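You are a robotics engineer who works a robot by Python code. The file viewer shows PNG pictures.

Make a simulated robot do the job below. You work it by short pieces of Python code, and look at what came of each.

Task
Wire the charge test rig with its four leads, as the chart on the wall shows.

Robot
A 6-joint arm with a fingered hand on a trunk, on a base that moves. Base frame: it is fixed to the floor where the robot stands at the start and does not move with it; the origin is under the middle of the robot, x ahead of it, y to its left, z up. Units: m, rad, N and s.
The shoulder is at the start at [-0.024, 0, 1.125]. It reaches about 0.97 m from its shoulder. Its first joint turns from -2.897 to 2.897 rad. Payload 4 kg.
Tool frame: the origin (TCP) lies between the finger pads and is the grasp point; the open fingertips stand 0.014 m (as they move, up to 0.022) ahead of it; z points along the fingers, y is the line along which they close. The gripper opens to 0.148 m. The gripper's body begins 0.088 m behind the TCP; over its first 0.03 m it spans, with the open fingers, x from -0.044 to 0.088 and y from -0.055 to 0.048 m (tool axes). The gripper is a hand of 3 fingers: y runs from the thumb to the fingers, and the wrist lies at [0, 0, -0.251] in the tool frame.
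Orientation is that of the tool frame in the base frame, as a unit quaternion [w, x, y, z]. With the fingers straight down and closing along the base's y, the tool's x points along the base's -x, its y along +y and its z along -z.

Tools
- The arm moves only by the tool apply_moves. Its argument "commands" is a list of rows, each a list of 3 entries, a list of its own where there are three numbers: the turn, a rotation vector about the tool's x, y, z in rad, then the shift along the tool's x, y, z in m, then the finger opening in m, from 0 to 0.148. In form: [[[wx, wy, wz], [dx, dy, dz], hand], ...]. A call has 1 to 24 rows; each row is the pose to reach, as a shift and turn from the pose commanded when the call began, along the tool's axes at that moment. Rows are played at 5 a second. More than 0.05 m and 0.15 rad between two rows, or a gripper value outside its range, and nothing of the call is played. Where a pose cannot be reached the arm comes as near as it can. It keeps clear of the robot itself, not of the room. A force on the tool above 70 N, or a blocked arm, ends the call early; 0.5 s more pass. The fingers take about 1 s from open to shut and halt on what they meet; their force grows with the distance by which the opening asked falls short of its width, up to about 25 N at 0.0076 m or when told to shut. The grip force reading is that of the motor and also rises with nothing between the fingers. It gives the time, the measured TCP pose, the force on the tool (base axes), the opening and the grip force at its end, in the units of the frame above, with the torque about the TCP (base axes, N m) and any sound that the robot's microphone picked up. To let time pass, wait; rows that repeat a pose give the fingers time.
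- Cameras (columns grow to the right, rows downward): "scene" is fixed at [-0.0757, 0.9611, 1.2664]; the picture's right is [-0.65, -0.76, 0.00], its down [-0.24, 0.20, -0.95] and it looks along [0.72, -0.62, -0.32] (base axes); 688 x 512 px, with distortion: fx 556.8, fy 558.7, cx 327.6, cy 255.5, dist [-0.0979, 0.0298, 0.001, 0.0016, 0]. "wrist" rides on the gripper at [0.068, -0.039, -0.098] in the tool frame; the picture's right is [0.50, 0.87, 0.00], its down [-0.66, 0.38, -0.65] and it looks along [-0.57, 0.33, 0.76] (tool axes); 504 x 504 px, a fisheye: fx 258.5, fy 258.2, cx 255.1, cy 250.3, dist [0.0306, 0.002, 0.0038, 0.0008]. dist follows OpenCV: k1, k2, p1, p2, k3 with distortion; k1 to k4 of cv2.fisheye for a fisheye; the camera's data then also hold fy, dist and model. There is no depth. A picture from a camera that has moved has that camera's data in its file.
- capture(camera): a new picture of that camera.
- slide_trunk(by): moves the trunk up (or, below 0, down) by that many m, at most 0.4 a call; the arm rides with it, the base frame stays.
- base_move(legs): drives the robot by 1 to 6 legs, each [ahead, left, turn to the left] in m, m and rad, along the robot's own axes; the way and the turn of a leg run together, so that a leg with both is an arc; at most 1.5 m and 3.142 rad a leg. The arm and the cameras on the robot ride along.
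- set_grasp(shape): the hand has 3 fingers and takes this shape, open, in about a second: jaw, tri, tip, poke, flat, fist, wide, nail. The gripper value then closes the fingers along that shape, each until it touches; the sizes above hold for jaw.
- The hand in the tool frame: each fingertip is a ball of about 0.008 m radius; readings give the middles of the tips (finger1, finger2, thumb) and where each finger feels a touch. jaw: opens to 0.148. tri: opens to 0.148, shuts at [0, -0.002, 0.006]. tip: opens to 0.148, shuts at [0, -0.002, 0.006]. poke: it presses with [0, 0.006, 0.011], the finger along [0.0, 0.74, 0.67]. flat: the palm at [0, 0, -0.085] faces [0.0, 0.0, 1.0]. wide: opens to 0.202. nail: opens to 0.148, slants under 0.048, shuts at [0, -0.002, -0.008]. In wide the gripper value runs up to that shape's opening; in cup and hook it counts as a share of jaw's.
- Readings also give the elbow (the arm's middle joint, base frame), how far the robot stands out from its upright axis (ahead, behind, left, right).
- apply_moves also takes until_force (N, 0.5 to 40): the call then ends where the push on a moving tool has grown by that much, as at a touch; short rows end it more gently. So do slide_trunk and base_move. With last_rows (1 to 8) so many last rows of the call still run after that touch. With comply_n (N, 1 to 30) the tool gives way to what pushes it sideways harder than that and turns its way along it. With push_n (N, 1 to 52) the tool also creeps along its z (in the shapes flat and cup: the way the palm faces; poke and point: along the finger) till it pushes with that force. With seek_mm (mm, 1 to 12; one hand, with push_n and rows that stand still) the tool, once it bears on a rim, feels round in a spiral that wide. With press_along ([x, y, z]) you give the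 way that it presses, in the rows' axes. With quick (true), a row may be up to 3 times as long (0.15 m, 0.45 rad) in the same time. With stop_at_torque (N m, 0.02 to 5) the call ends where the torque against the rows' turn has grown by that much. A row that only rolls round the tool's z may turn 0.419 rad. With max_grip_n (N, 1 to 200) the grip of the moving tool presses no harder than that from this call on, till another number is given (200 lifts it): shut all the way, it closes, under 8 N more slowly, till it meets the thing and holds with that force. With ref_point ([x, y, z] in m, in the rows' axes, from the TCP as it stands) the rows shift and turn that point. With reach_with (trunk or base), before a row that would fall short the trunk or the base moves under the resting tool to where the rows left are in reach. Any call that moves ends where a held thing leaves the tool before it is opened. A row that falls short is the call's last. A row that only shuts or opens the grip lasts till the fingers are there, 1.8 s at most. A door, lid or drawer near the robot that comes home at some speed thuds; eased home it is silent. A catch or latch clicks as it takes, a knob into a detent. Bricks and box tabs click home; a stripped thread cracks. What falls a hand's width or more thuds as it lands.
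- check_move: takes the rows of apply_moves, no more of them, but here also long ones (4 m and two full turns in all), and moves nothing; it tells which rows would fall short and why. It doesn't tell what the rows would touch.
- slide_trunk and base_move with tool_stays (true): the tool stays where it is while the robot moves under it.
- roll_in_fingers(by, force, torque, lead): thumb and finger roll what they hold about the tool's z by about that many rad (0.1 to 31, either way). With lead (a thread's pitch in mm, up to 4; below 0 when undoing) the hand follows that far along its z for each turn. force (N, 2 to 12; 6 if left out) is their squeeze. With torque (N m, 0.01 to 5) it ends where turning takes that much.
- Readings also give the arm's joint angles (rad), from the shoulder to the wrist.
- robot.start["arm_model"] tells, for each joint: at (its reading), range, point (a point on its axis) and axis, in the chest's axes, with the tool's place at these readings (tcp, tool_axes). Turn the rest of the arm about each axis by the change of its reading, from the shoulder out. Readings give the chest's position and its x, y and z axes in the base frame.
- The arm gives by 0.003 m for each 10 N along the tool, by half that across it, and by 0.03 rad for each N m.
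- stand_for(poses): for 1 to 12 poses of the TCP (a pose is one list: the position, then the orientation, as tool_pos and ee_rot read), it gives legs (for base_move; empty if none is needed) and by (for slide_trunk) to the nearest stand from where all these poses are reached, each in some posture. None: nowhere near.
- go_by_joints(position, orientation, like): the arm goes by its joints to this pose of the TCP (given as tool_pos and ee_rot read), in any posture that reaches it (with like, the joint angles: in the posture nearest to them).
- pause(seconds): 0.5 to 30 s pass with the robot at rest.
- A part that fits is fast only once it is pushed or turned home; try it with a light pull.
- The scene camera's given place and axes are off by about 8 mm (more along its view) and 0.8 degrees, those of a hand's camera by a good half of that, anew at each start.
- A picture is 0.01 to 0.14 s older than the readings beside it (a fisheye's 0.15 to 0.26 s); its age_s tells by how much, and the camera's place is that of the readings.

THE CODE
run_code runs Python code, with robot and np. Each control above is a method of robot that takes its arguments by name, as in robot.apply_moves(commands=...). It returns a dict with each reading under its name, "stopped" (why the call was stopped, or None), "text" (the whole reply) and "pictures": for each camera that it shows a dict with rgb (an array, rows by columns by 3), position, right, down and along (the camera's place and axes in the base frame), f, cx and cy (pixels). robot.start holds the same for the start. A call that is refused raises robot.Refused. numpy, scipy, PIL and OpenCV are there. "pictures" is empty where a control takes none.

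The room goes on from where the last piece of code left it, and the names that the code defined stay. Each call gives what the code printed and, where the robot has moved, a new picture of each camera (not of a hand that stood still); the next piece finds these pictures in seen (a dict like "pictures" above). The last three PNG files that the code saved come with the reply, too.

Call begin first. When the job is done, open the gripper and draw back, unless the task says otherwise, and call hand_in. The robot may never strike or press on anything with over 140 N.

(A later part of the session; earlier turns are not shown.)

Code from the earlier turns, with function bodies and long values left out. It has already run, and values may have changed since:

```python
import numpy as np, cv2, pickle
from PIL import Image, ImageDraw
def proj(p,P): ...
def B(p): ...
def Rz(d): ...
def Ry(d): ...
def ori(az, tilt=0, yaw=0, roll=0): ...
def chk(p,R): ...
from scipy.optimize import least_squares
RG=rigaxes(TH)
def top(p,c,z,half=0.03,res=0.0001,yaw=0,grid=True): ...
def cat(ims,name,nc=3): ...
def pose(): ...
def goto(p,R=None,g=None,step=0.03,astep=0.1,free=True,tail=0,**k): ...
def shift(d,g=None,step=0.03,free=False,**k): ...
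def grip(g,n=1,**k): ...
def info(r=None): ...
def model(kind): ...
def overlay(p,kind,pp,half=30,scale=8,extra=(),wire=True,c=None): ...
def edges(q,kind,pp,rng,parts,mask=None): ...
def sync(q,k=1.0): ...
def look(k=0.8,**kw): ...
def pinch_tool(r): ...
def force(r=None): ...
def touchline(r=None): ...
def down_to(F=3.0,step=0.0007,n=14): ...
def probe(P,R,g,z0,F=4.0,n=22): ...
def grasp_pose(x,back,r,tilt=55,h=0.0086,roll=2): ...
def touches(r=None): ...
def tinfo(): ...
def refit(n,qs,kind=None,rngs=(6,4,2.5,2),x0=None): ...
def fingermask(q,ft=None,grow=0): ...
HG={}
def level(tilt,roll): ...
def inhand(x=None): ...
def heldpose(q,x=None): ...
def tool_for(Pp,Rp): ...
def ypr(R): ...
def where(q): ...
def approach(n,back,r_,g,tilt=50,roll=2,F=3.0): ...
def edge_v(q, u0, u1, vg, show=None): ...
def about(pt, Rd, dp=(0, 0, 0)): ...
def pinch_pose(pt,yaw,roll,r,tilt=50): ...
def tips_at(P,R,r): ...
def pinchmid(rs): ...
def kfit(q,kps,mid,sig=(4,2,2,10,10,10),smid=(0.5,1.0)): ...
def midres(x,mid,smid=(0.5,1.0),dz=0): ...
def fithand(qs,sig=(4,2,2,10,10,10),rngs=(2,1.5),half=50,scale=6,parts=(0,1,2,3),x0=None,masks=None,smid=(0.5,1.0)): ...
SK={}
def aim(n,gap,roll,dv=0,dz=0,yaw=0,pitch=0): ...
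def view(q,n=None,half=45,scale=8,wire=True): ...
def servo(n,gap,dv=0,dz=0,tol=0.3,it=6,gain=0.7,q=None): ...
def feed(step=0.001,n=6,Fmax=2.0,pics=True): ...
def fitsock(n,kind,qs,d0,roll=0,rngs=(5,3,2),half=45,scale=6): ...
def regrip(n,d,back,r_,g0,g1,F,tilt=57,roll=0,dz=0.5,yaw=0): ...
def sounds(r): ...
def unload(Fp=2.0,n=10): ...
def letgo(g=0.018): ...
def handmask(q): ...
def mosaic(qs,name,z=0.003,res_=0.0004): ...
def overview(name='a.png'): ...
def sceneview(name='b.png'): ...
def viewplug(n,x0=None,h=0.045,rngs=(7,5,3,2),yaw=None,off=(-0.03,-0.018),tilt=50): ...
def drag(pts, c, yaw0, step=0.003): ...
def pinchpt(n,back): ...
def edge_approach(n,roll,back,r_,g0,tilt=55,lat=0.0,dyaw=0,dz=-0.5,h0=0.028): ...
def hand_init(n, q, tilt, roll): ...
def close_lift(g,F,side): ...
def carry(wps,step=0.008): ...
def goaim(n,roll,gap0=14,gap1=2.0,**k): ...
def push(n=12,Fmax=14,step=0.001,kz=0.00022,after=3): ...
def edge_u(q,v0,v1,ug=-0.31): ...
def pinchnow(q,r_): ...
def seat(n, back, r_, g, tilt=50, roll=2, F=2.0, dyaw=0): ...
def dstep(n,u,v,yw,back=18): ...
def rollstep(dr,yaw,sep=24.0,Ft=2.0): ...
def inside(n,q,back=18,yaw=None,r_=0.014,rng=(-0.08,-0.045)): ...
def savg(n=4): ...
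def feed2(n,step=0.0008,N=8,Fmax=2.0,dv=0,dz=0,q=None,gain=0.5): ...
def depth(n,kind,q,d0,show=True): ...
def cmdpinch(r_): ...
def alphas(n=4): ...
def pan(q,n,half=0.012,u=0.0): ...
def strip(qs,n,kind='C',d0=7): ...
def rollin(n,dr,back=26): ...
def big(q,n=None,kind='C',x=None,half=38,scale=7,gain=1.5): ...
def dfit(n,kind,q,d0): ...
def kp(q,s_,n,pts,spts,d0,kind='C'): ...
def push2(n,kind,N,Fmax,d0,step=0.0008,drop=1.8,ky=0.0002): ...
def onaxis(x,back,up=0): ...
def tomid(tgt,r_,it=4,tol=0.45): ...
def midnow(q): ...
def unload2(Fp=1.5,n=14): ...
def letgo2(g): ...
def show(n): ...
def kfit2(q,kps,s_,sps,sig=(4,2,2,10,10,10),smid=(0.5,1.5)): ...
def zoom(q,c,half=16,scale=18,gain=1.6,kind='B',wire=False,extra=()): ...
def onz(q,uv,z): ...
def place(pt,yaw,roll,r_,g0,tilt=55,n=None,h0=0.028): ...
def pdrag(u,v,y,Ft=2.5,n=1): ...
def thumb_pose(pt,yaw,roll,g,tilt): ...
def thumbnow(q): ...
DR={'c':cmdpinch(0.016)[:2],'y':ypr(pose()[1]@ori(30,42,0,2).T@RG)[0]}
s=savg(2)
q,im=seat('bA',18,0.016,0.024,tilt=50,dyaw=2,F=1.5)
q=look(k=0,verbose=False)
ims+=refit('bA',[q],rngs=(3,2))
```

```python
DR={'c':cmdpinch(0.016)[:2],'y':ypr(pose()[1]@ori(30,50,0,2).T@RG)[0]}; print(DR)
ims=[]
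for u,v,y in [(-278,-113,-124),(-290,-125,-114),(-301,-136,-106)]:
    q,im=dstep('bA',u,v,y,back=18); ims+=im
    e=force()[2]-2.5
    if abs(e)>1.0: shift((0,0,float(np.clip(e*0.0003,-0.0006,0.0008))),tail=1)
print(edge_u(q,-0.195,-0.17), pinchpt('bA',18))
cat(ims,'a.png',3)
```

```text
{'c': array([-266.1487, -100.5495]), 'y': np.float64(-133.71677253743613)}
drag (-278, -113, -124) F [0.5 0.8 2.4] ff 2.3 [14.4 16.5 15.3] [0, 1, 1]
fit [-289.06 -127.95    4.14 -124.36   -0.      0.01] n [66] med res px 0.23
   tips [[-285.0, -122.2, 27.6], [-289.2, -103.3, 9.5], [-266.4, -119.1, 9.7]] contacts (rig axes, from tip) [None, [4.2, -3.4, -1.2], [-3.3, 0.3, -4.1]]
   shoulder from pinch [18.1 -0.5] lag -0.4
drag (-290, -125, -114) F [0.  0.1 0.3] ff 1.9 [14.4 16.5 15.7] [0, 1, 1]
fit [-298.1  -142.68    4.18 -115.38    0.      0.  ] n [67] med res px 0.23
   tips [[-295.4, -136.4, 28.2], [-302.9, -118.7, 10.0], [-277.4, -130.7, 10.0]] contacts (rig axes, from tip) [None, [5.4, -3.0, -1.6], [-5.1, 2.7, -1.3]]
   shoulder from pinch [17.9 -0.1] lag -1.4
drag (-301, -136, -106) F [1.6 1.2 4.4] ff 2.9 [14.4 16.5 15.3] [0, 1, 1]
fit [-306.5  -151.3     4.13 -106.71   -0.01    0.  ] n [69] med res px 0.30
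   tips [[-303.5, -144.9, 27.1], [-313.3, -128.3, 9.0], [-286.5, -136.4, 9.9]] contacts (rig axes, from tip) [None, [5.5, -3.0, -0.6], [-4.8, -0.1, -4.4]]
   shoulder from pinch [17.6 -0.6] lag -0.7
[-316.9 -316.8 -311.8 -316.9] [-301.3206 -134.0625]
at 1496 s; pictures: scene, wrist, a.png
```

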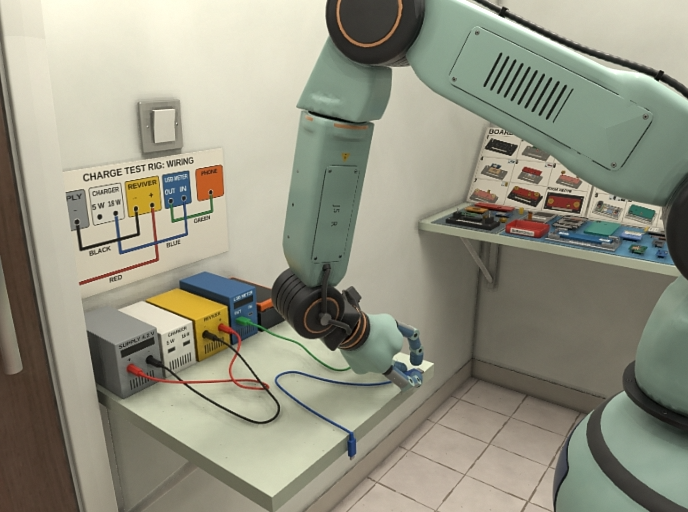

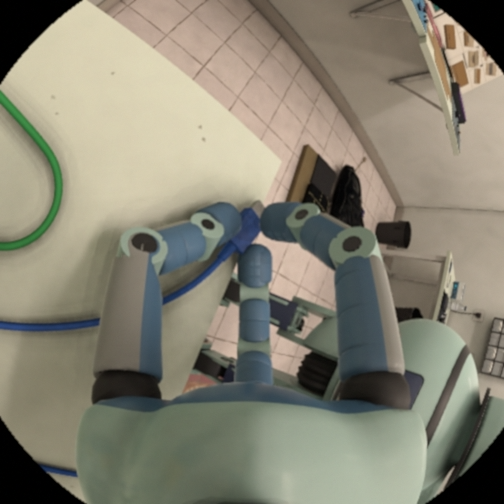

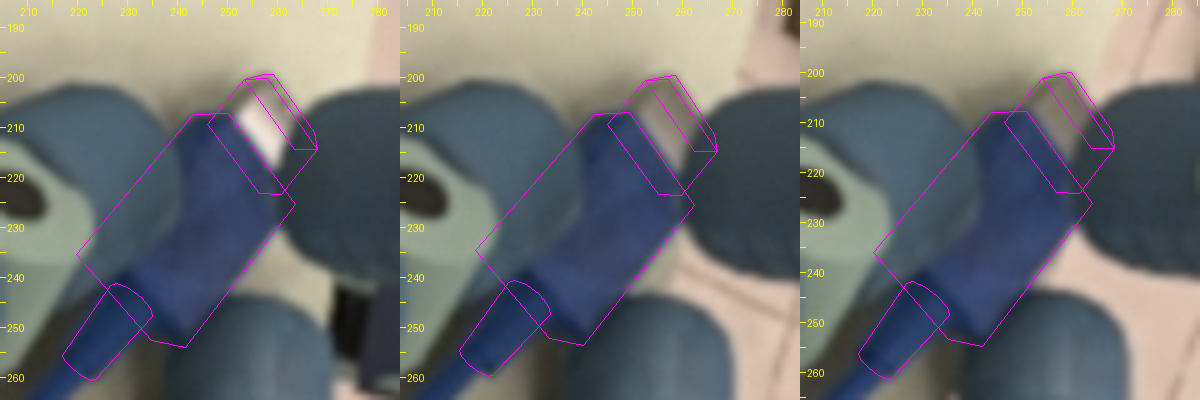

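```python
q,im=dstep('bA',-306.5,-139,-102,back=18); ims=im
print(edge_u(q,-0.195,-0.17), pinchpt('bA',18), 'F',force())
# tilt 50->56 about the pinch line
c=cmdpinch(0.016)/1000
P,R=about(c,Rz(-102)@Ry(-6)@Rz(102)); 
print('tilt',np.degrees(np.arccos(-R[2,2])))
r=goto(P,R,step=0.002,astep=0.025,tail=2,free=False); info(); tinfo()
r=grip(0.0145,3,max_grip_n=1.2); info()
for i in range(3):
    q=rollstep(4,-102,sep=27.5,Ft=2.0)
ims+=refit('bA',[q],rngs=(3,2)); alphas(2)
cat(ims,'a.png',2)
```

```text
drag (-306.5, -139, -102) F [1.5 0.9 3.7] ff 2.2 [14.4 16.5 16.2] [0, 1, 1]
fit [-310.77 -156.25    4.12 -102.67   -0.01    0.01] n [70] med res px 0.22
   tips [[-309.0, -149.7, 27.0], [-319.9, -133.8, 8.9], [-291.7, -139.9, 9.6]] contacts (rig axes, from tip) [None, [6.7, -2.3, -0.8], [-4.7, -1.8, -5.1]]
   shoulder from pinch [17.9 -0.3] lag -0.7
[-312.  -312.4 -312.4 -312.3] [-306.8246 -138.6853] F [1.5143 0.9148 3.7   ]
tilt 56.10594147472142
cmd [-306.8 -138.4   18.4] meas [-306.5 -137.    18.9] F [0.1 0.7 0.8] w 0.0157 ff 1.9 r [14.4 16.5 16.2] z [4.4 5.6 6. ]
    touch: [-, [-0.0111, 0.0036, 0.007], [-0.0041, -0.0132, 0.0091]]
   tips [[-309.2, -148.4, 28.3], [-320.6, -134.4, 9.0], [-292.4, -140.5, 9.6]] contacts (rig axes, from tip) [None, [5.7, -2.2, -0.7], [-4.8, -0.3, -3.8]]
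cmd [-306.8 -138.4   18.4] meas [-306.6 -137.4   17.7] F [ 0.2 -0.1  2.2] w 0.017 ff 1.8 r [14.4 16.5 16.2] z [4.4 5.6 6. ]
    touch: [-, [-0.011, 0.0028, 0.0071], [-0.0035, -0.0113, 0.007]]
roll 5.2 F [-0.5 -0.   3.2] ff 1.1 [13.8 15.9 16.2]
   tips [[-309.6, -149.1, 26.4], [-320.3, -136.1, 6.8], [-292.3, -141.3, 9.4]] contacts (rig axes, from tip) [None, [5.7, -1.7, 1.2], [-6.5, 1.6, -2.2]]
roll 8.9 F [-0.2  0.4  4. ] ff 1.4 [13.8 16.3 16.2]
   tips [[-310.3, -149.1, 24.4], [-320.7, -134.7, 5.9], [-291.9, -141.4, 8.5]] contacts (rig axes, from tip) [None, [6.8, -3.2, -0.9], [-4.1, 0.3, -4.1]]
roll 8.9 F [-0.7  0.2  3.7] ff 1.2 [13.8 16.6 16.2]
   tips [[-313.0, -149.6, 24.3], [-322.2, -137.1, 3.4], [-293.6, -142.1, 9.5]] contacts (rig axes, from tip) [None, [6.4, -1.9, -0.1], [-4.7, 0.4, -1.8]]
fit [-311.61 -158.05    4.16 -102.87   -0.02    0.  ] n [66] med res px 0.19
   contacts [[nan, nan, nan], [6.3, -1.4, 0.0], [-4.8, 0.6, -2.5]] right up 2 thumb down 76 F [-0.4  0.1  3.4]
at 1504 s; pictures: scene, wrist, a.png
```

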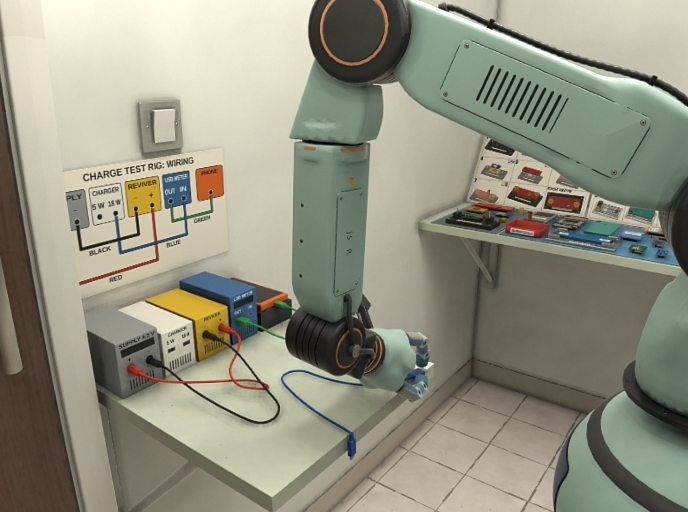

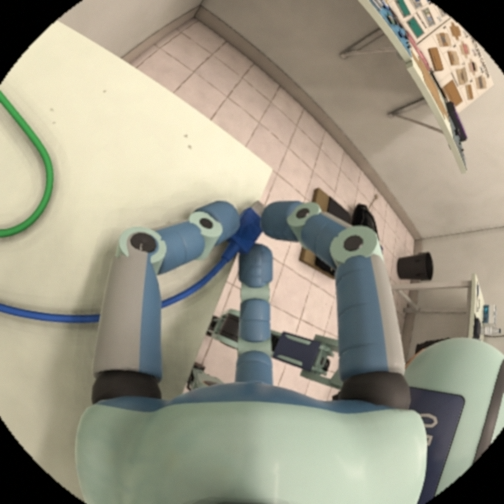

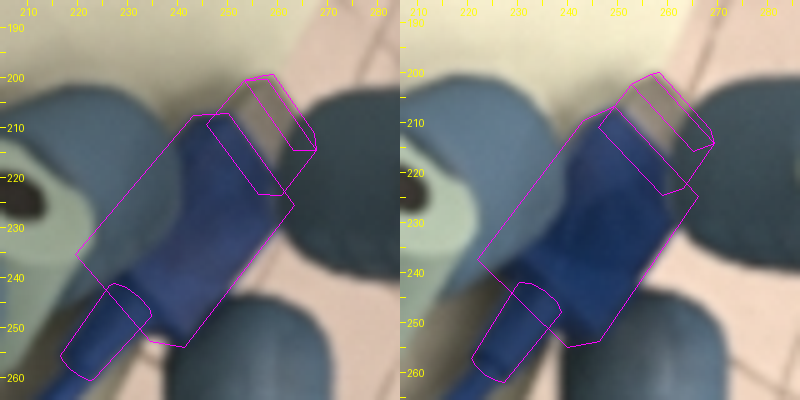

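```python
hand_init('bA',q,55,0)
r=grip(0.008,7,max_grip_n=5); info(); tinfo()
qa=look(k=0,verbose=False)
r=shift((0,0,0.006),step=0.002,tail=2); info(); tinfo()
qb=look(k=0,verbose=False)
r=shift((0.003,0,0.012),step=0.003,tail=2); info(); tinfo()
q=look(k=0,verbose=False)
cat([zoom(x,(246,230),half=40,scale=6,gain=1.4,kind='A',wire=True) for x in (qa,qb,q)],'a.png',3)
```

```text
prior [ 19.   -0.9 -12.2  -1.2  -0.7 -14.2]
cmd [-308.6 -138.    16.2] meas [-309.3 -138.4   15.3] F [-0.2 -0.3  2.3] w 0.0163 ff 5.2 r [ 7.7 14.4 15.8] z [3.3 5.6 4.9]
    touch: [-, [-0.0101, 0.0036, 0.0058], [-0.0022, -0.0113, 0.0045]]
   tips [[-311.0, -145.3, 19.9], [-320.2, -137.7, 4.5], [-294.1, -141.0, 9.3]] contacts (rig axes, from tip) [None, [5.2, -0.5, 0.1], [-4.8, 0.9, -0.4]]
cmd [-308.6 -138.    22.2] meas [-307.1 -139.    20.6] F [-0.2 -0.3 -0. ] w 0.0164 ff 3.1 r [12.2 16.8 15.9] z [3.9 6.2 6.7]
    touch: [-, [-0.0118, 0.003, 0.0063], [-0.0032, -0.0109, 0.006]]
   tips [[-311.4, -148.4, 28.2], [-318.2, -136.9, 6.7], [-291.9, -143.1, 13.8]] contacts (rig axes, from tip) [None, [5.5, -1.3, 1.4], [-5.5, 1.8, -1.1]]
cmd [-305.6 -138.    34.2] meas [-305.  -137.3   33.5] F [ 0.2 -0.1 -0. ] w 0.0171 ff 3.3 r [12.2 16.6 15.9] z [3.9 6.3 6.7]
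    touch: [-, [-0.0122, 0.003, 0.0058], [-0.0034, -0.0108, 0.006]]
   tips [[-309.2, -146.7, 41.1], [-316.1, -135.5, 19.8], [-289.7, -141.4, 26.7]] contacts (rig axes, from tip) [None, [5.5, -0.4, 1.2], [-5.6, 1.9, -1.3]]
at 1508 s; pictures: scene, wrist, a.png
```

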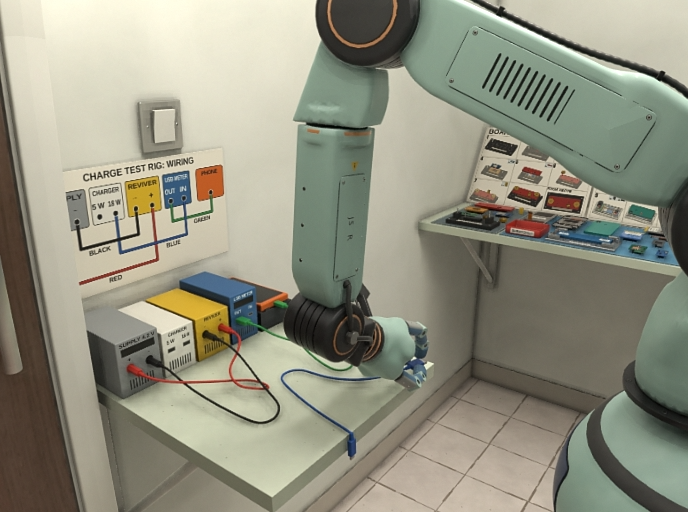

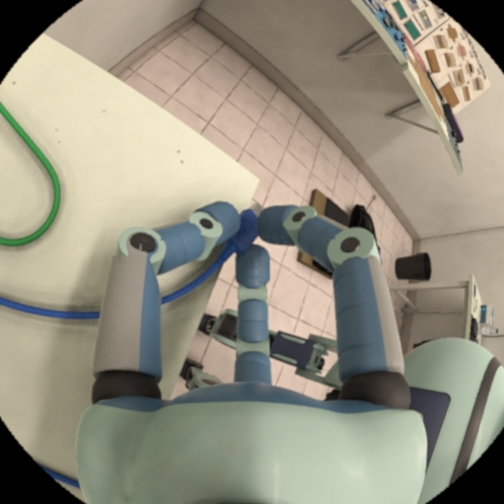

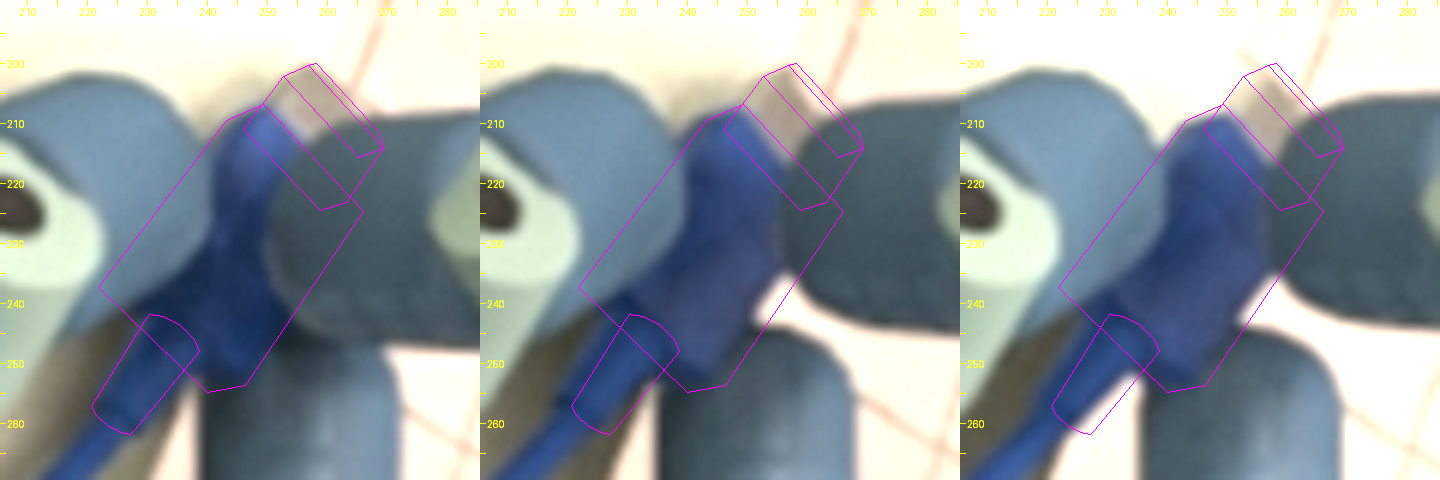

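```python
r=grip(0.005,4,max_grip_n=6); info(); tinfo()
q=look(k=0,verbose=False)
HG['x0'][5]=-5; HG['x']=HG['x0'].copy()
ims=fithand([q],rngs=(4,3,2,1.5),sig=(3,2,2,8,8,8))
cat(ims,'a.png',1)
```

```text
cmd [-305.6 -138.    34.2] meas [-304.9 -137.3   33.5] F [-0.1 -0.1 -0.1] w 0.0171 ff 3.0 r [12.2 16.6 15.9] z [3.9 6.3 6.7]
    touch: [-, [-0.0124, 0.0031, 0.0054], [-0.0031, -0.0119, 0.0061]]
   tips [[-309.1, -146.7, 41.1], [-316.0, -135.5, 19.8], [-289.6, -141.5, 26.7]] contacts (rig axes, from tip) [None, [5.4, 0.0, 1.2], [-4.5, 1.7, -1.3]]
fit [ 18.55  -1.52 -13.36  -5.64  -3.69  -6.13] n [64] med res px 0.22
   off the pinch middle (left, up) [ 0.55 -1.66]
at 1509 s; pictures: scene, wrist, a.png
```

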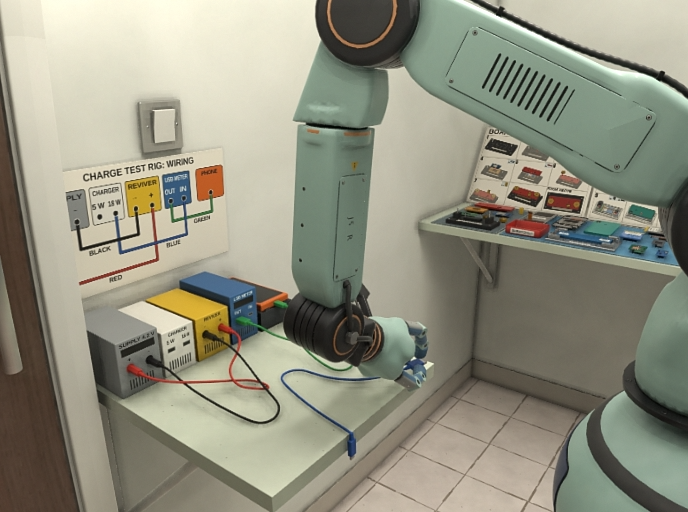

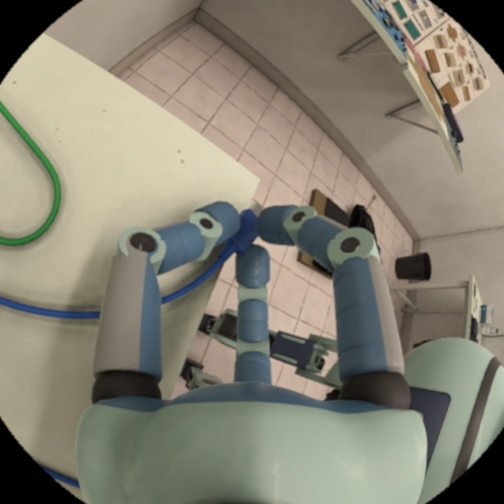

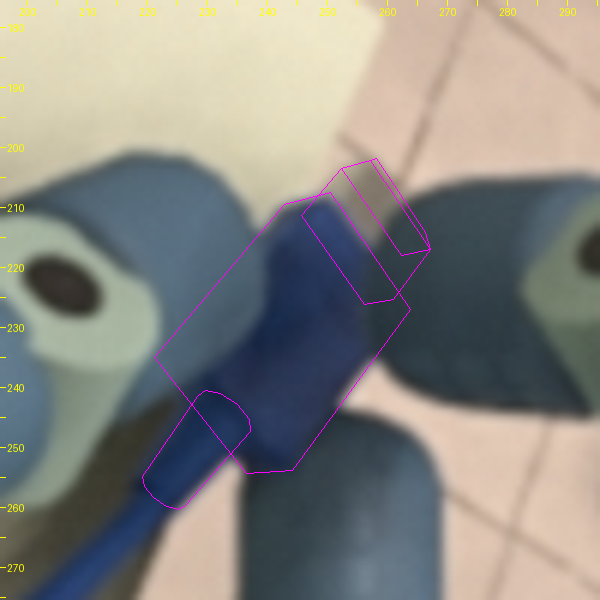

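```python
r=grip(0.001,4,max_grip_n=7); info(); tinfo()
q=look(k=0,verbose=False); ims=[zoom(q,(246,230),half=40,scale=6,gain=1.4,kind='A',wire=True)]
ok=carry([((-0.28,-0.13,0.05),ori(30,56,-98,10)),
 ((-0.24,-0.11,0.07),ori(30,56,-80,6)),
 ((-0.19,-0.08,0.085),ori(30,56,-55,5))])
q=look(k=0,verbose=False); ims+=[zoom(q,(246,230),half=40,scale=6,gain=1.4,kind='A',wire=True)]; tinfo()
cat(ims,'a.png',2)
```

```text
cmd [-305.6 -138.    34.2] meas [-304.9 -137.3   33.5] F [ 0.2 -0.1  0.1] w 0.0168 ff 2.6 r [12.2 16.3 15.9] z [3.9 4.9 6.7]
    touch: [-, [-0.0114, 0.0036, 0.0052], [-0.0033, -0.0116, 0.0057]]
   tips [[-309.1, -146.7, 41.1], [-317.1, -135.1, 21.8], [-289.6, -141.5, 26.7]] contacts (rig axes, from tip) [None, [6.1, -0.8, 0.3], [-4.8, 2.2, -1.2]]
carry (-0.28, -0.13, 0.05) F [1.  0.3 0.6] ff 3.0 [12.2 16.9 15.9] [0, 1, 1]
carry (-0.24, -0.11, 0.07) F [ 0.1 -0.6 -0.6] ff 3.1 [12.2 16.9 15.9] [0, 1, 1]
carry (-0.19, -0.08, 0.085) F [ 0.  -0.3 -0.1] ff 3.0 [12.2 16.9 15.9] [0, 1, 1]
   tips [[-183.4, -88.7, 91.0], [-199.8, -87.7, 72.1], [-175.9, -72.3, 73.9]] contacts (rig axes, from tip) [None, [5.5, 3.8, 1.0], [-5.5, -2.7, 0.5]]
at 1516 s; pictures: scene, wrist, a.png
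```

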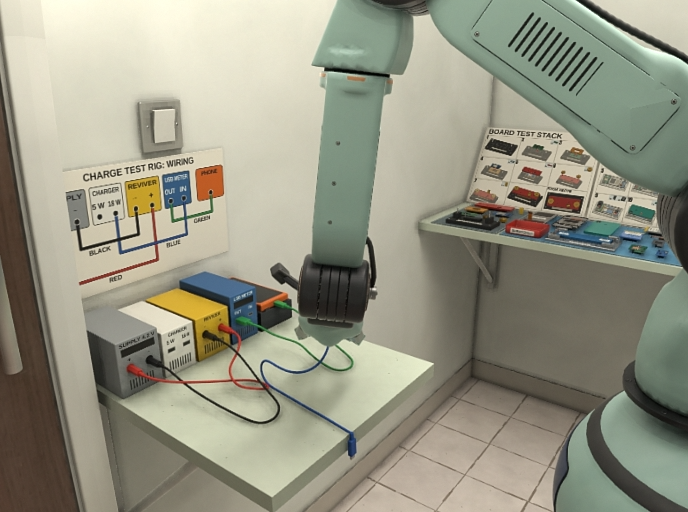

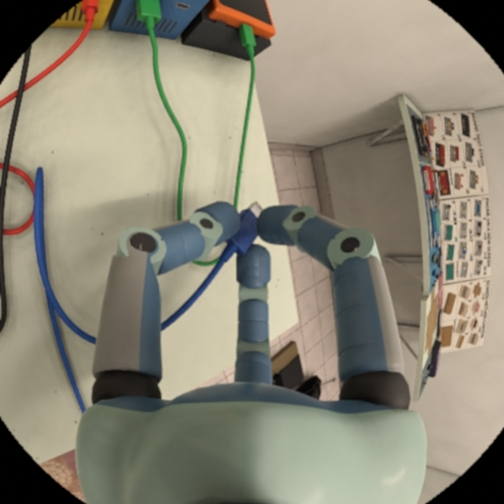

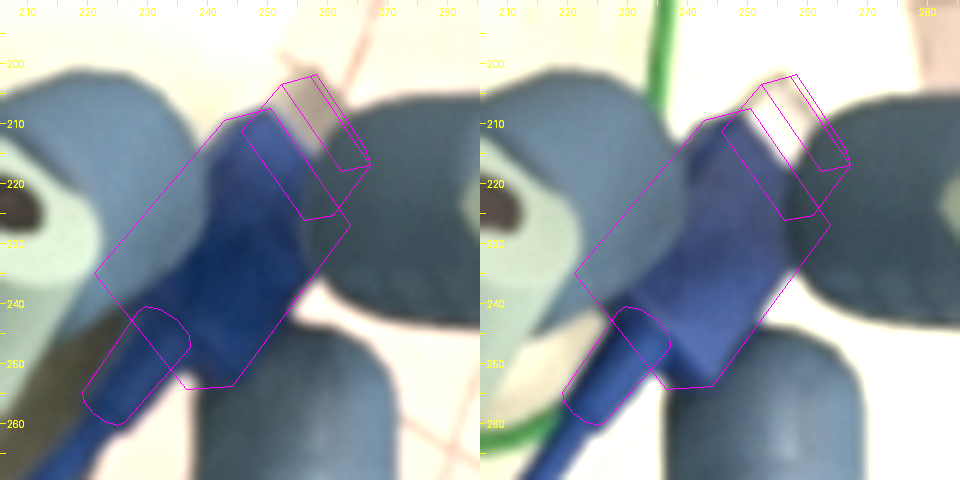

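```python
ims=[];ss=[]
for wp in [((-0.14,-0.07,0.10),ori(30,57,-35,5)),((-0.09,-0.05,0.11),ori(30,58,-15,5)),((-0.08,0.0,0.11),ori(30,58,-3,5))]:
    ok=carry([wp])
    q=look(k=0.6,verbose=False); ims+=[zoom(q,(246,230),half=40,scale=6,gain=1.3,kind='A',wire=True)]
    s=savg(1); ss.append(np.array(Image.fromarray(s['rgb'][280:480,130:400]).resize((540,400),Image.BICUBIC)))
    if not ok: break
tinfo()
cat(ims,'a.png',3); cat(ss,'b.png',3)
```

```text
carry (-0.14, -0.07, 0.1) F [ 0.3 -0.4  0.2] ff 3.2 [12.2 16.9 15.9] [0, 1, 1]
carry (-0.09, -0.05, 0.11) F [-0.2 -0.4 -0.3] ff 3.1 [12.2 16.9 15.9] [0, 1, 1]
carry (-0.08, 0.0, 0.11) F [0.  0.2 0.9] ff 3.0 [12.2 16.9 15.9] [0, 1, 1]
   tips [[-69.2, 0.6, 118.2], [-79.5, -11.7, 99.0], [-76.7, 16.6, 100.8]] contacts (rig axes, from tip) [None, [1.0, 6.0, -0.8], [-0.2, -5.7, -0.4]]
at 1522 s; pictures: scene, wrist, a.png, b.png
```

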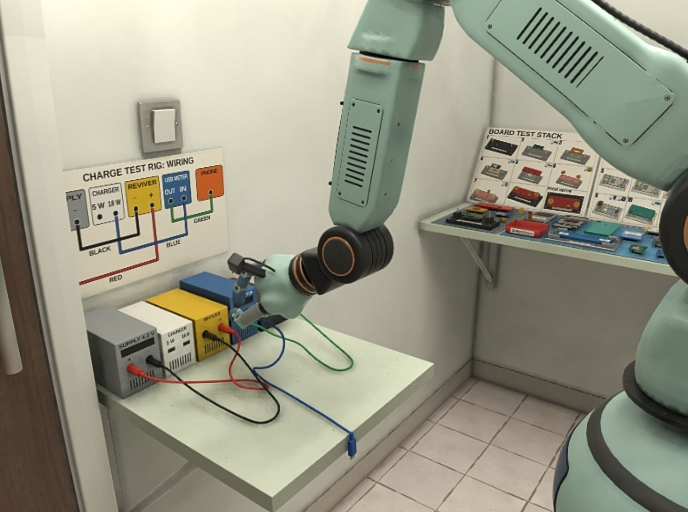

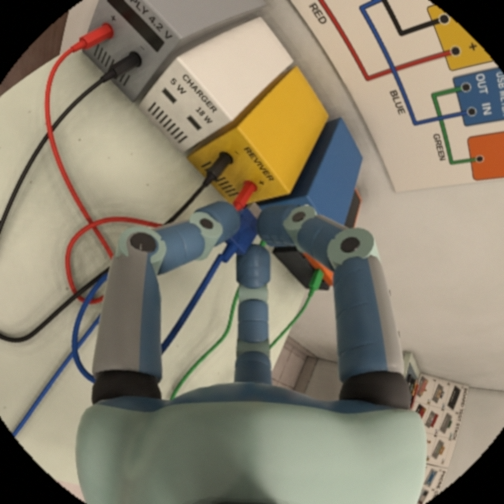

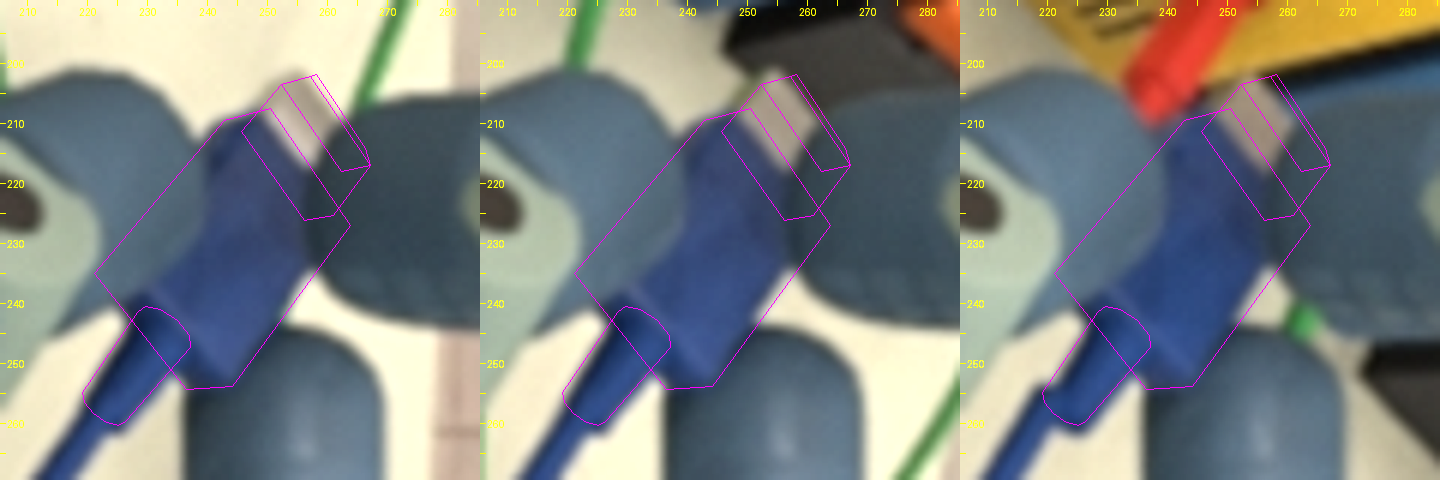

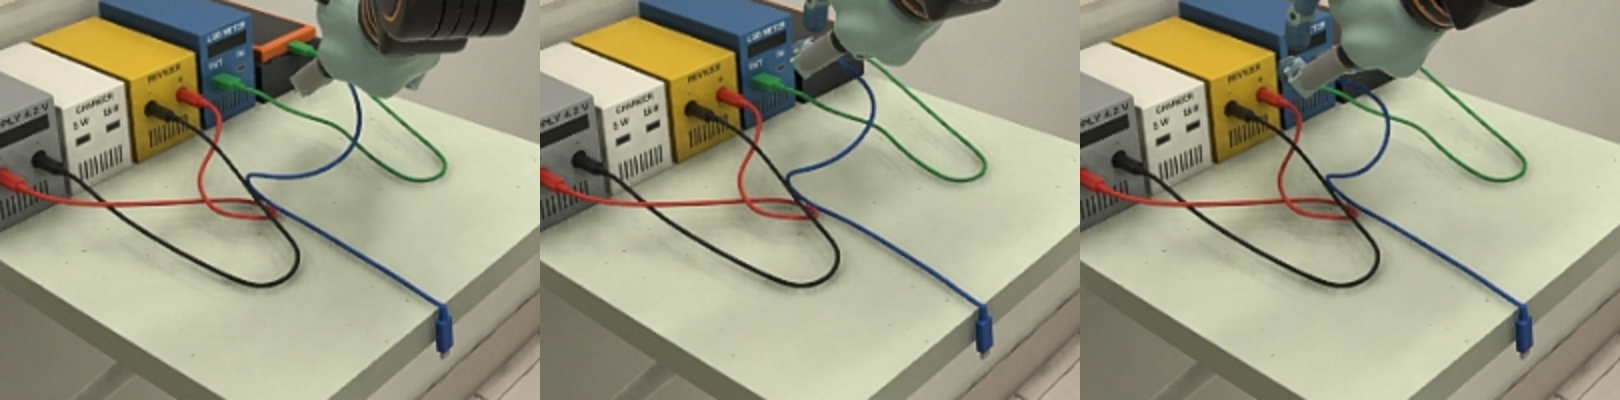

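```python
ok=carry([((-0.072,0.035,0.10),ori(30,58,0,5)),((-0.066,0.057,0.078),ori(30,59,3,5))])
q=look(k=0.7); info(); tinfo(); s=savg(4)
HG['x0']=HG['x'].copy()
ims=fithand([q],rngs=(4,3,2,1.5),sig=(3,2,2,8,8,8),half=40,scale=9)
cat(ims+[overlay(s,'A',heldpose(q),half=24,scale=15,wire=True)],'a.png',2); where(q)
```

```text
carry (-0.072, 0.035, 0.1) F [-0.3 -0.6 -0.4] ff 3.1 [12.2 16.9 15.9] [0, 1, 1]
carry (-0.066, 0.057, 0.078) F [ 1.3  0.4 -0.3] ff 2.8 [12.2 16.9 15.9] [0, 1, 1]
loc 829 10 marks, res 0.13 shift [ 0.01 -1.33  1.24] [-0.1 -0.2 -3.4] tcp [-66.1  56.8  79.8] cmd [-66.   57.4  78.2]
cmd [-66.1  57.   79.3] meas [-66.1  58.3  78.6] F [ 1.3  0.4 -0.3] w 0.0171 ff 2.8 r [12.2 16.9 15.9] z [3.9 5.2 6.7]
    touch: [-, [-0.0122, 0.0031, 0.0063], [-0.0034, -0.0114, 0.0062]]
   tips [[-56.4, 57.8, 87.0], [-65.0, 44.4, 67.6], [-65.4, 72.9, 69.4]] contacts (rig axes, from tip) [None, [0.2, 6.1, -0.7], [-0.4, -5.5, -0.7]]
fit [ 18.01  -0.74 -14.93  -3.09  -7.49   2.33] n [74] med res px 0.31
   off the pinch middle (left, up) [ 0.8  -2.45]
   plug shoulder [-47.16  58.34  66.19] nose [-37.18  58.43  65.54] yaw/pitch/roll [ 0.6 -3.7  7.6]
at 1524 s; pictures: scene, wrist, a.png
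```

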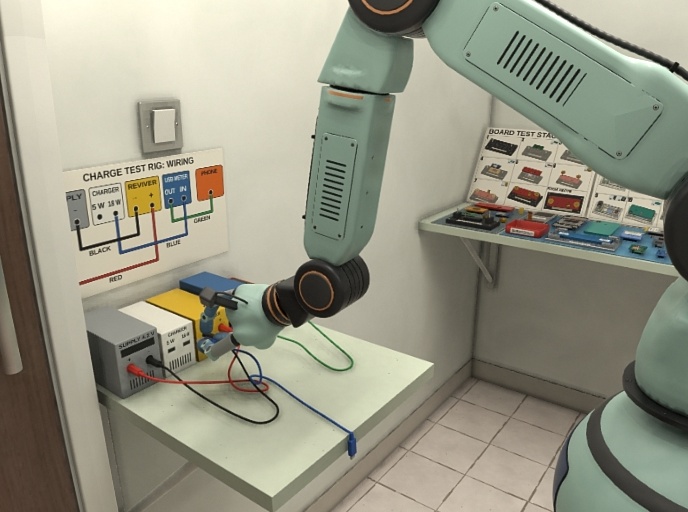

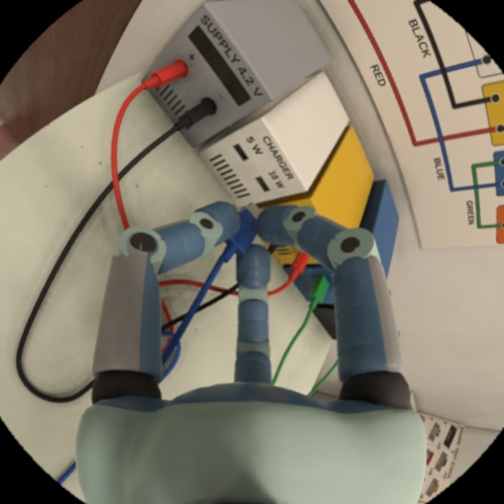

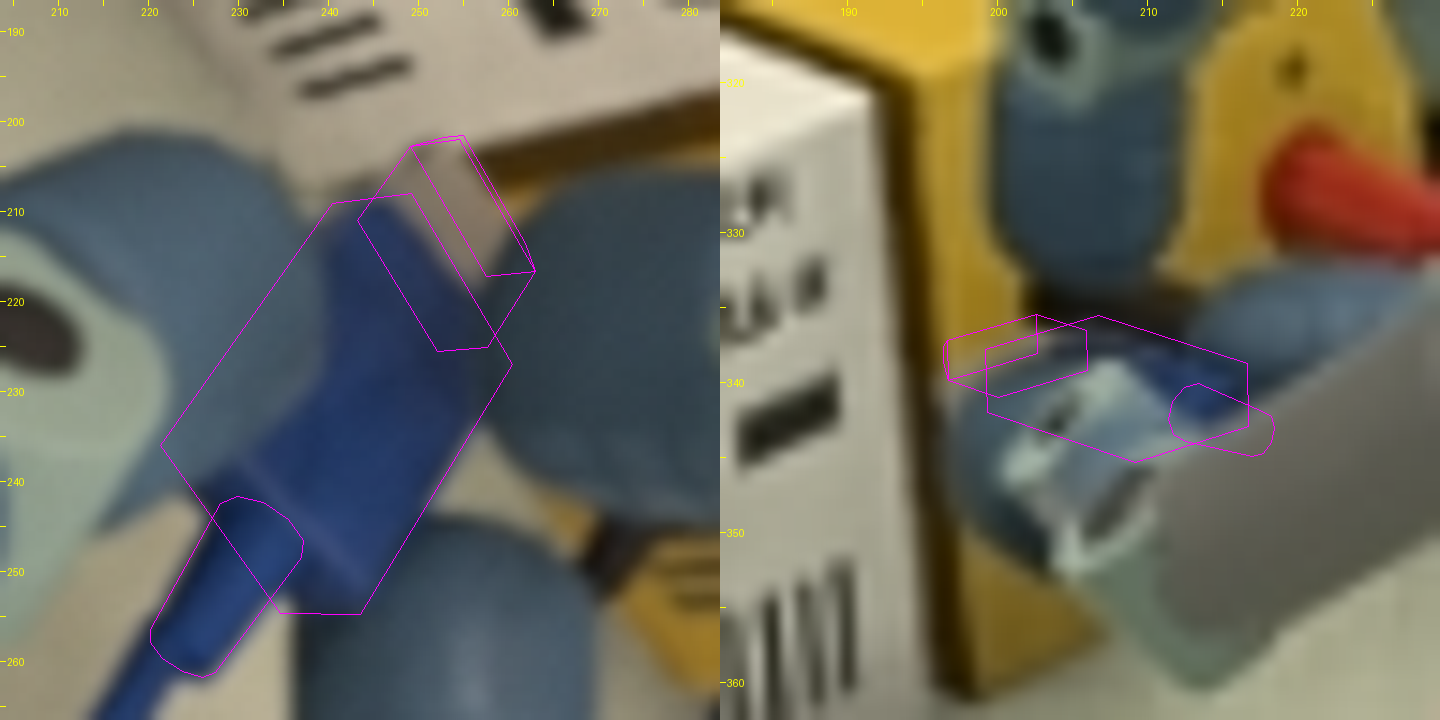

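```python
qs=[look(k=0,verbose=False) for i in range(3)]
q=dict(qs[0]); q['rgb']=np.mean([x['rgb'] for x in qs],0).astype(np.uint8)
cat([zoom(q,(240,232),half=36,scale=14,gain=2.2,kind='A')],'a.png',1)
for p_ in model('A'): print((np.array(p_)*1000).round(1).tolist())
```

```text
[[-23.1, 7.5, 3.4], [-23.1, -7.5, 3.4], [-23.1, -7.5, -3.4], [-23.1, 7.5, -3.4], [0.0, 7.5, 3.4], [0.0, -7.5, 3.4], [0.0, -7.5, -3.4], [0.0, 7.5, -3.4]]
[[0.0, 5.9, 2.2], [0.0, -5.9, 2.2], [0.0, -5.9, -2.2], [0.0, 5.9, -2.2], [8.0, 5.9, 2.2], [8.0, -5.9, 2.2], [8.0, -5.9, -2.2], [8.0, 5.9, -2.2]]
[[8.0, 5.9, 2.2], [8.0, -5.9, 2.2], [8.0, -5.9, -2.2], [8.0, 5.9, -2.2], [10.0, 4.9, 0.9], [10.0, -4.9, 0.9], [10.0, -4.9, -0.9], [10.0, 4.9, -0.9]]
[[-33.1, 2.3, 0.0], [-33.1, 1.9, 1.4], [-33.1, 0.7, 2.2], [-33.1, -0.7, 2.2], [-33.1, -1.9, 1.4], [-33.1, -2.3, 0.0], [-33.1, -1.9, -1.4], [-33.1, -0.7, -2.2], [-33.1, 0.7, -2.2], [-33.1, 1.9, -1.4], [-23.1, 3.0, 0.0], [-23.1, 2.4, 1.8], [-23.1, 0.9, 2.9], [-23.1, -0.9, 2.9], [-23.1, -2.4, 1.8], [-23.1, -3.0, 0.0], [-23.1, -2.4, -1.8], [-23.1, -0.9, -2.9], [-23.1, 0.9, -2.9], [-23.1, 2.4, -1.8]]
at 1524 s; pictures: a.png
```

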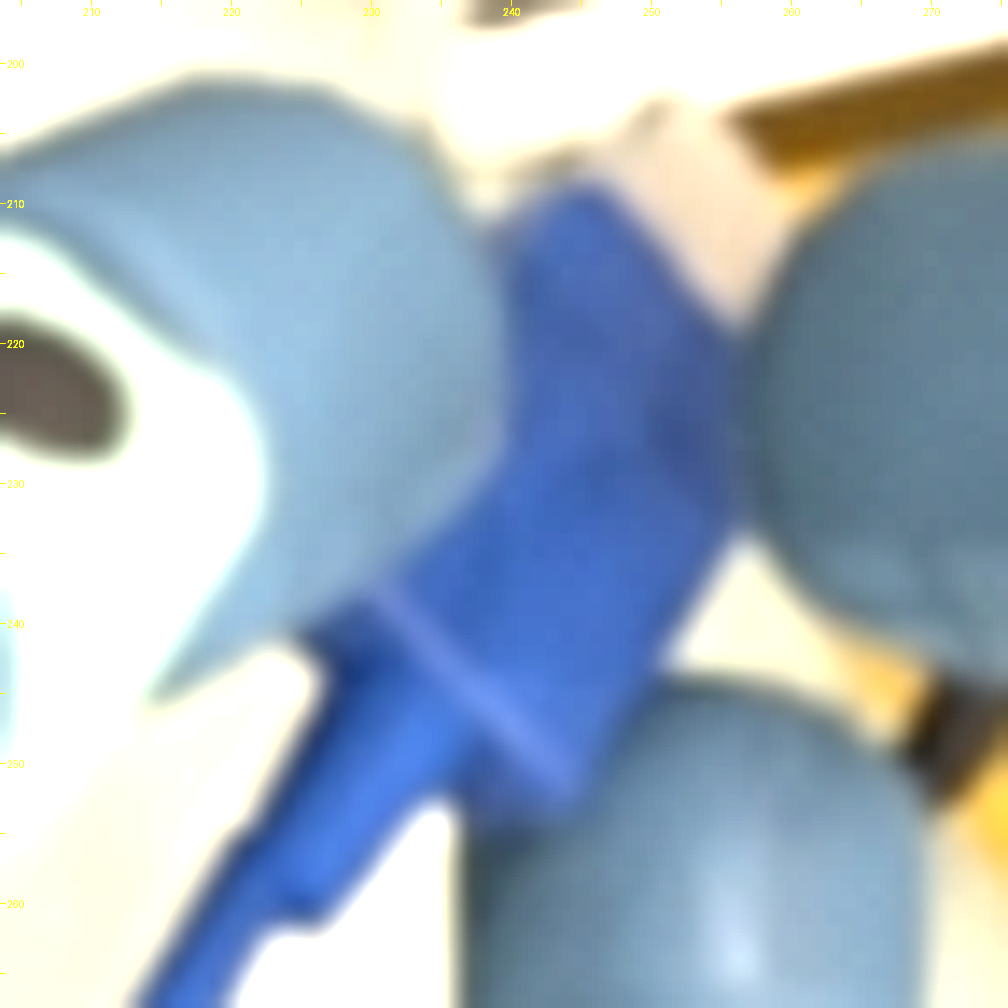

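```python
def lfit(q,kps,lines,s_=None,sps=(),sig=(3,2,2,10,10,10),smid=(0.7,1.5),x0=None):
    x0=np.array(HG['x0'] if x0 is None else x0,float); mid=pinchmid([q['r']])
    def f(x):
        P,R=heldpose(q,x); pr=lambda X,c=q: proj(c,P+R@np.array(X,float)/1000)
        o=[(pr(X)-uv)/0.6 for X,uv in kps]
        for X1,X2,uvs in lines:
            a,b=pr(X1),pr(X2); d=(b-a)/np.linalg.norm(b-a); n=np.array([-d[1],d[0]])
            o.append(np.array([(np.array(uv)-a)@n/0.4 for uv in uvs]))
        o+=[(pr(X,s_)-uv)/0.8 for X,uv in sps]
        return np.concatenate(o+[(x-x0)/np.array(sig),midres(x,mid,smid)])
    s=least_squares(f,x0); HG['x']=s.x; C_=np.linalg.inv(s.jac.T@s.jac)
    print('lfit',s.x.round(2),'sd',np.sqrt(np.diag(C_)).round(1),s.fun.round(1))
lfit(q,[((-33.1,0,0),(224.3,258.2)),((-0.3,7.0,3.2),(245.5,208.5)),((-22.8,-7.0,3.2),(244.3,252.3))],
 [((-22.8,7,3.2),(-22.8,-7,3.2),[(230.2,237.8),(243,251)]),
  ((-0.2,7,3.4),(-0.2,-7,3.4),[(247,209.2),(255.8,218.8)]),
  ((-23,-7.5,3.0),(0,-7.5,3.0),[(246,251.5),(256.3,234)]),
  ((-23.1,7,-3.2),(-23.1,-7,-3.2),[(224.5,241.5),(236,253.5)])],x0=[19,-0.9,-12.5,-1.2,-2,-6])
where(q)
cat([zoom(q,(240,232),half=40,scale=9,gain=1.6,kind='A',wire=True),overlay(s,'A',heldpose(q),half=24,scale=15,wire=True)],'a.png',2)
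```

```text
lfit [ 17.99  -0.68 -15.1   -3.08  -8.01 -12.25] sd [0.4 0.5 0.6 1.  0.9 1.9] [-0.6  1.   0.8 -0.   0.5  0.1  0.3  0.5  0.1 -0.3  0.3 -0.  -0.5  0.3 -0.3  0.1 -1.3 -0.2 -0.6 -0.6  1.2 -1.6]
   plug shoulder [-47.17  58.41  66.04] nose [-37.2   58.51  65.29] yaw/pitch/roll [ 0.6 -4.3 -7. ]
at 1524 s; pictures: a.png
```

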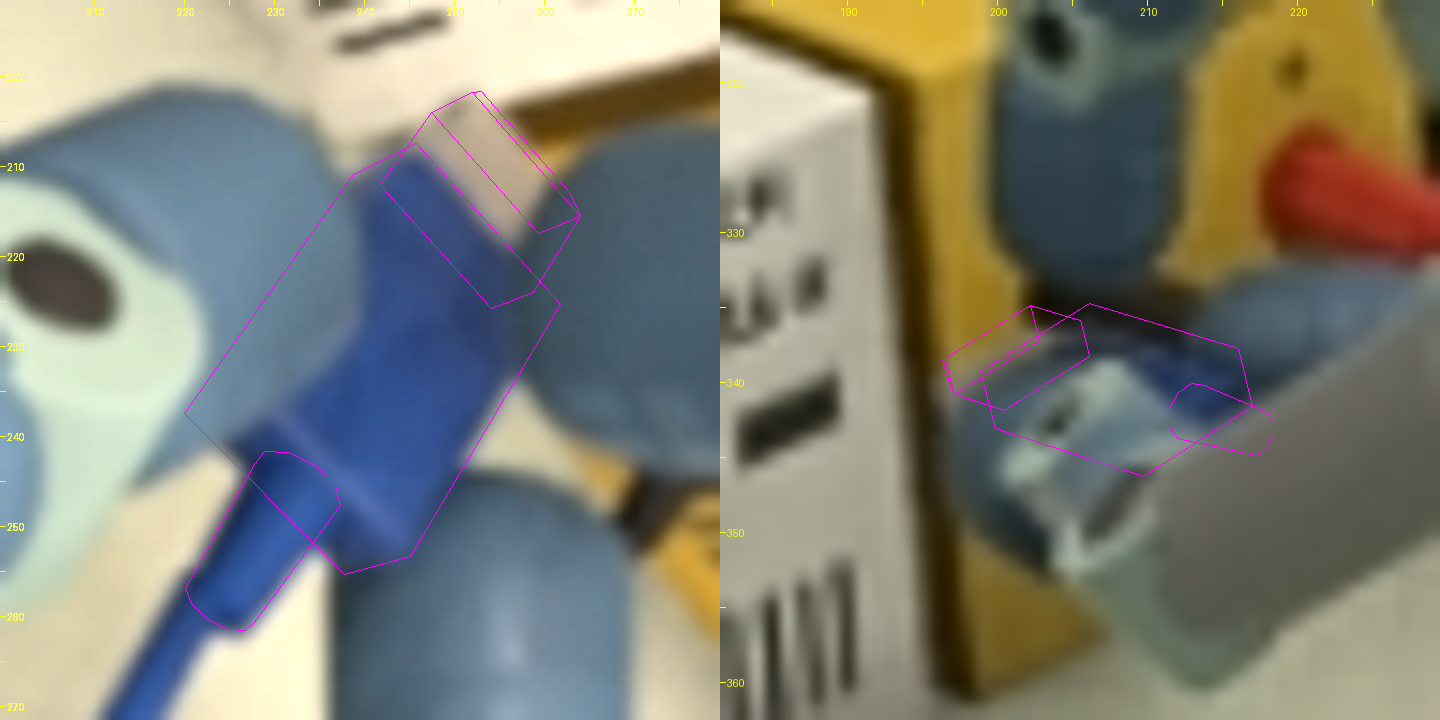

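```python
HG['x0']=HG['x'].copy()
P,R=aim('C18',14,-2,dz=8); print(chk(P,R).split('\n')[0]); print(tips_at(P,R,0.016).round(1))
r=goto(P,R,step=0.004,astep=0.04,tail=2,free=False); info()
q=look(k=0.6); where(q)
P,R=aim('C18',6,-2,dz=0)
r=goto(P,R,step=0.003,astep=0.04,tail=2,free=False); info()
q=servo('C18',3,tol=0.35); info(); tinfo()
q=look(k=0); s=savg(4)
cat([zoom(q,(245,225),half=40,scale=9,gain=1.4,kind='A',wire=True,extra=[B(SK['C18'])]),overlay(s,'A',heldpose(q),half=24,scale=15,wire=True,extra=[B(SK['C18']),B(SK['C5'])])],'a.png',2)
```

```text
every row is in reach
[[-31.3  53.   76.6]
 [-41.5  42.4  53.1]
 [-43.   69.7  57.8]]
cmd [-43.9  54.3  65.2] meas [-45.1  57.2  64.4] F [0.3 0.1 0.2] w 0.0171 ff 3.1 r [12.2 16.9 15.9] z [3.9 5.2 6.7]
    touch: [-, [-0.0127, 0.0035, 0.0059], [-0.0043, -0.0105, 0.0064]]
loc 837 7 marks, res 0.25 shift [-0.38 -0.47 -0.59] [-0.9  0.4 -3.8] tcp [-44.7  56.1  64.3] cmd [-43.9  54.3  65.2]
   plug shoulder [-24.64  58.37  52.2 ] nose [-14.64  58.31  52.26] yaw/pitch/roll [-0.4  0.4 -2.3]
cmd [-35.9  54.3  57.2] meas [-34.9  54.6  56.3] F [-1.1  0.2  0.2] w 0.0173 ff 4.7 r [ 9.3 15.7 15.9] z [3.  5.1 5.3]
    touch: [-, [-0.0106, 0.0037, 0.0061], [-0.0039, -0.0107, 0.0058]]
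   err [ 1.72 -0.23  0.93] [ 0.3  0.  -1.9]
   err [ 0.66 -0.07  0.77] [ 0.3  0.  -1.9]
STOPPED stopped in row 3: the held thing left the tool; the commanded pose is now the measured one
cmd [-33.5  55.3  57.6] meas [-33.5  55.3  57.6] F [-0.3  0.1  0.2] w 0.0 ff 0.1 r [7.9 8.6 8. ] z [7.  5.3 6.1]
    stopped in row 3: the held thing left the tool; the commanded pose is now the measured one
   tips [[-23.7, 55.4, 61.5], [-30.3, 49.3, 50.1], [-30.4, 63.4, 52.5]] contacts (rig axes, from tip) [None, None, None]
loc 840 4 marks, res 0.17 shift [ 0.23 -0.43 -0.51] [-0.5 -0.  -1.1] tcp [-32.2  54.   57.7] cmd [-33.5  55.3  57.6]
at 1532 s; pictures: scene, wrist, a.png
```

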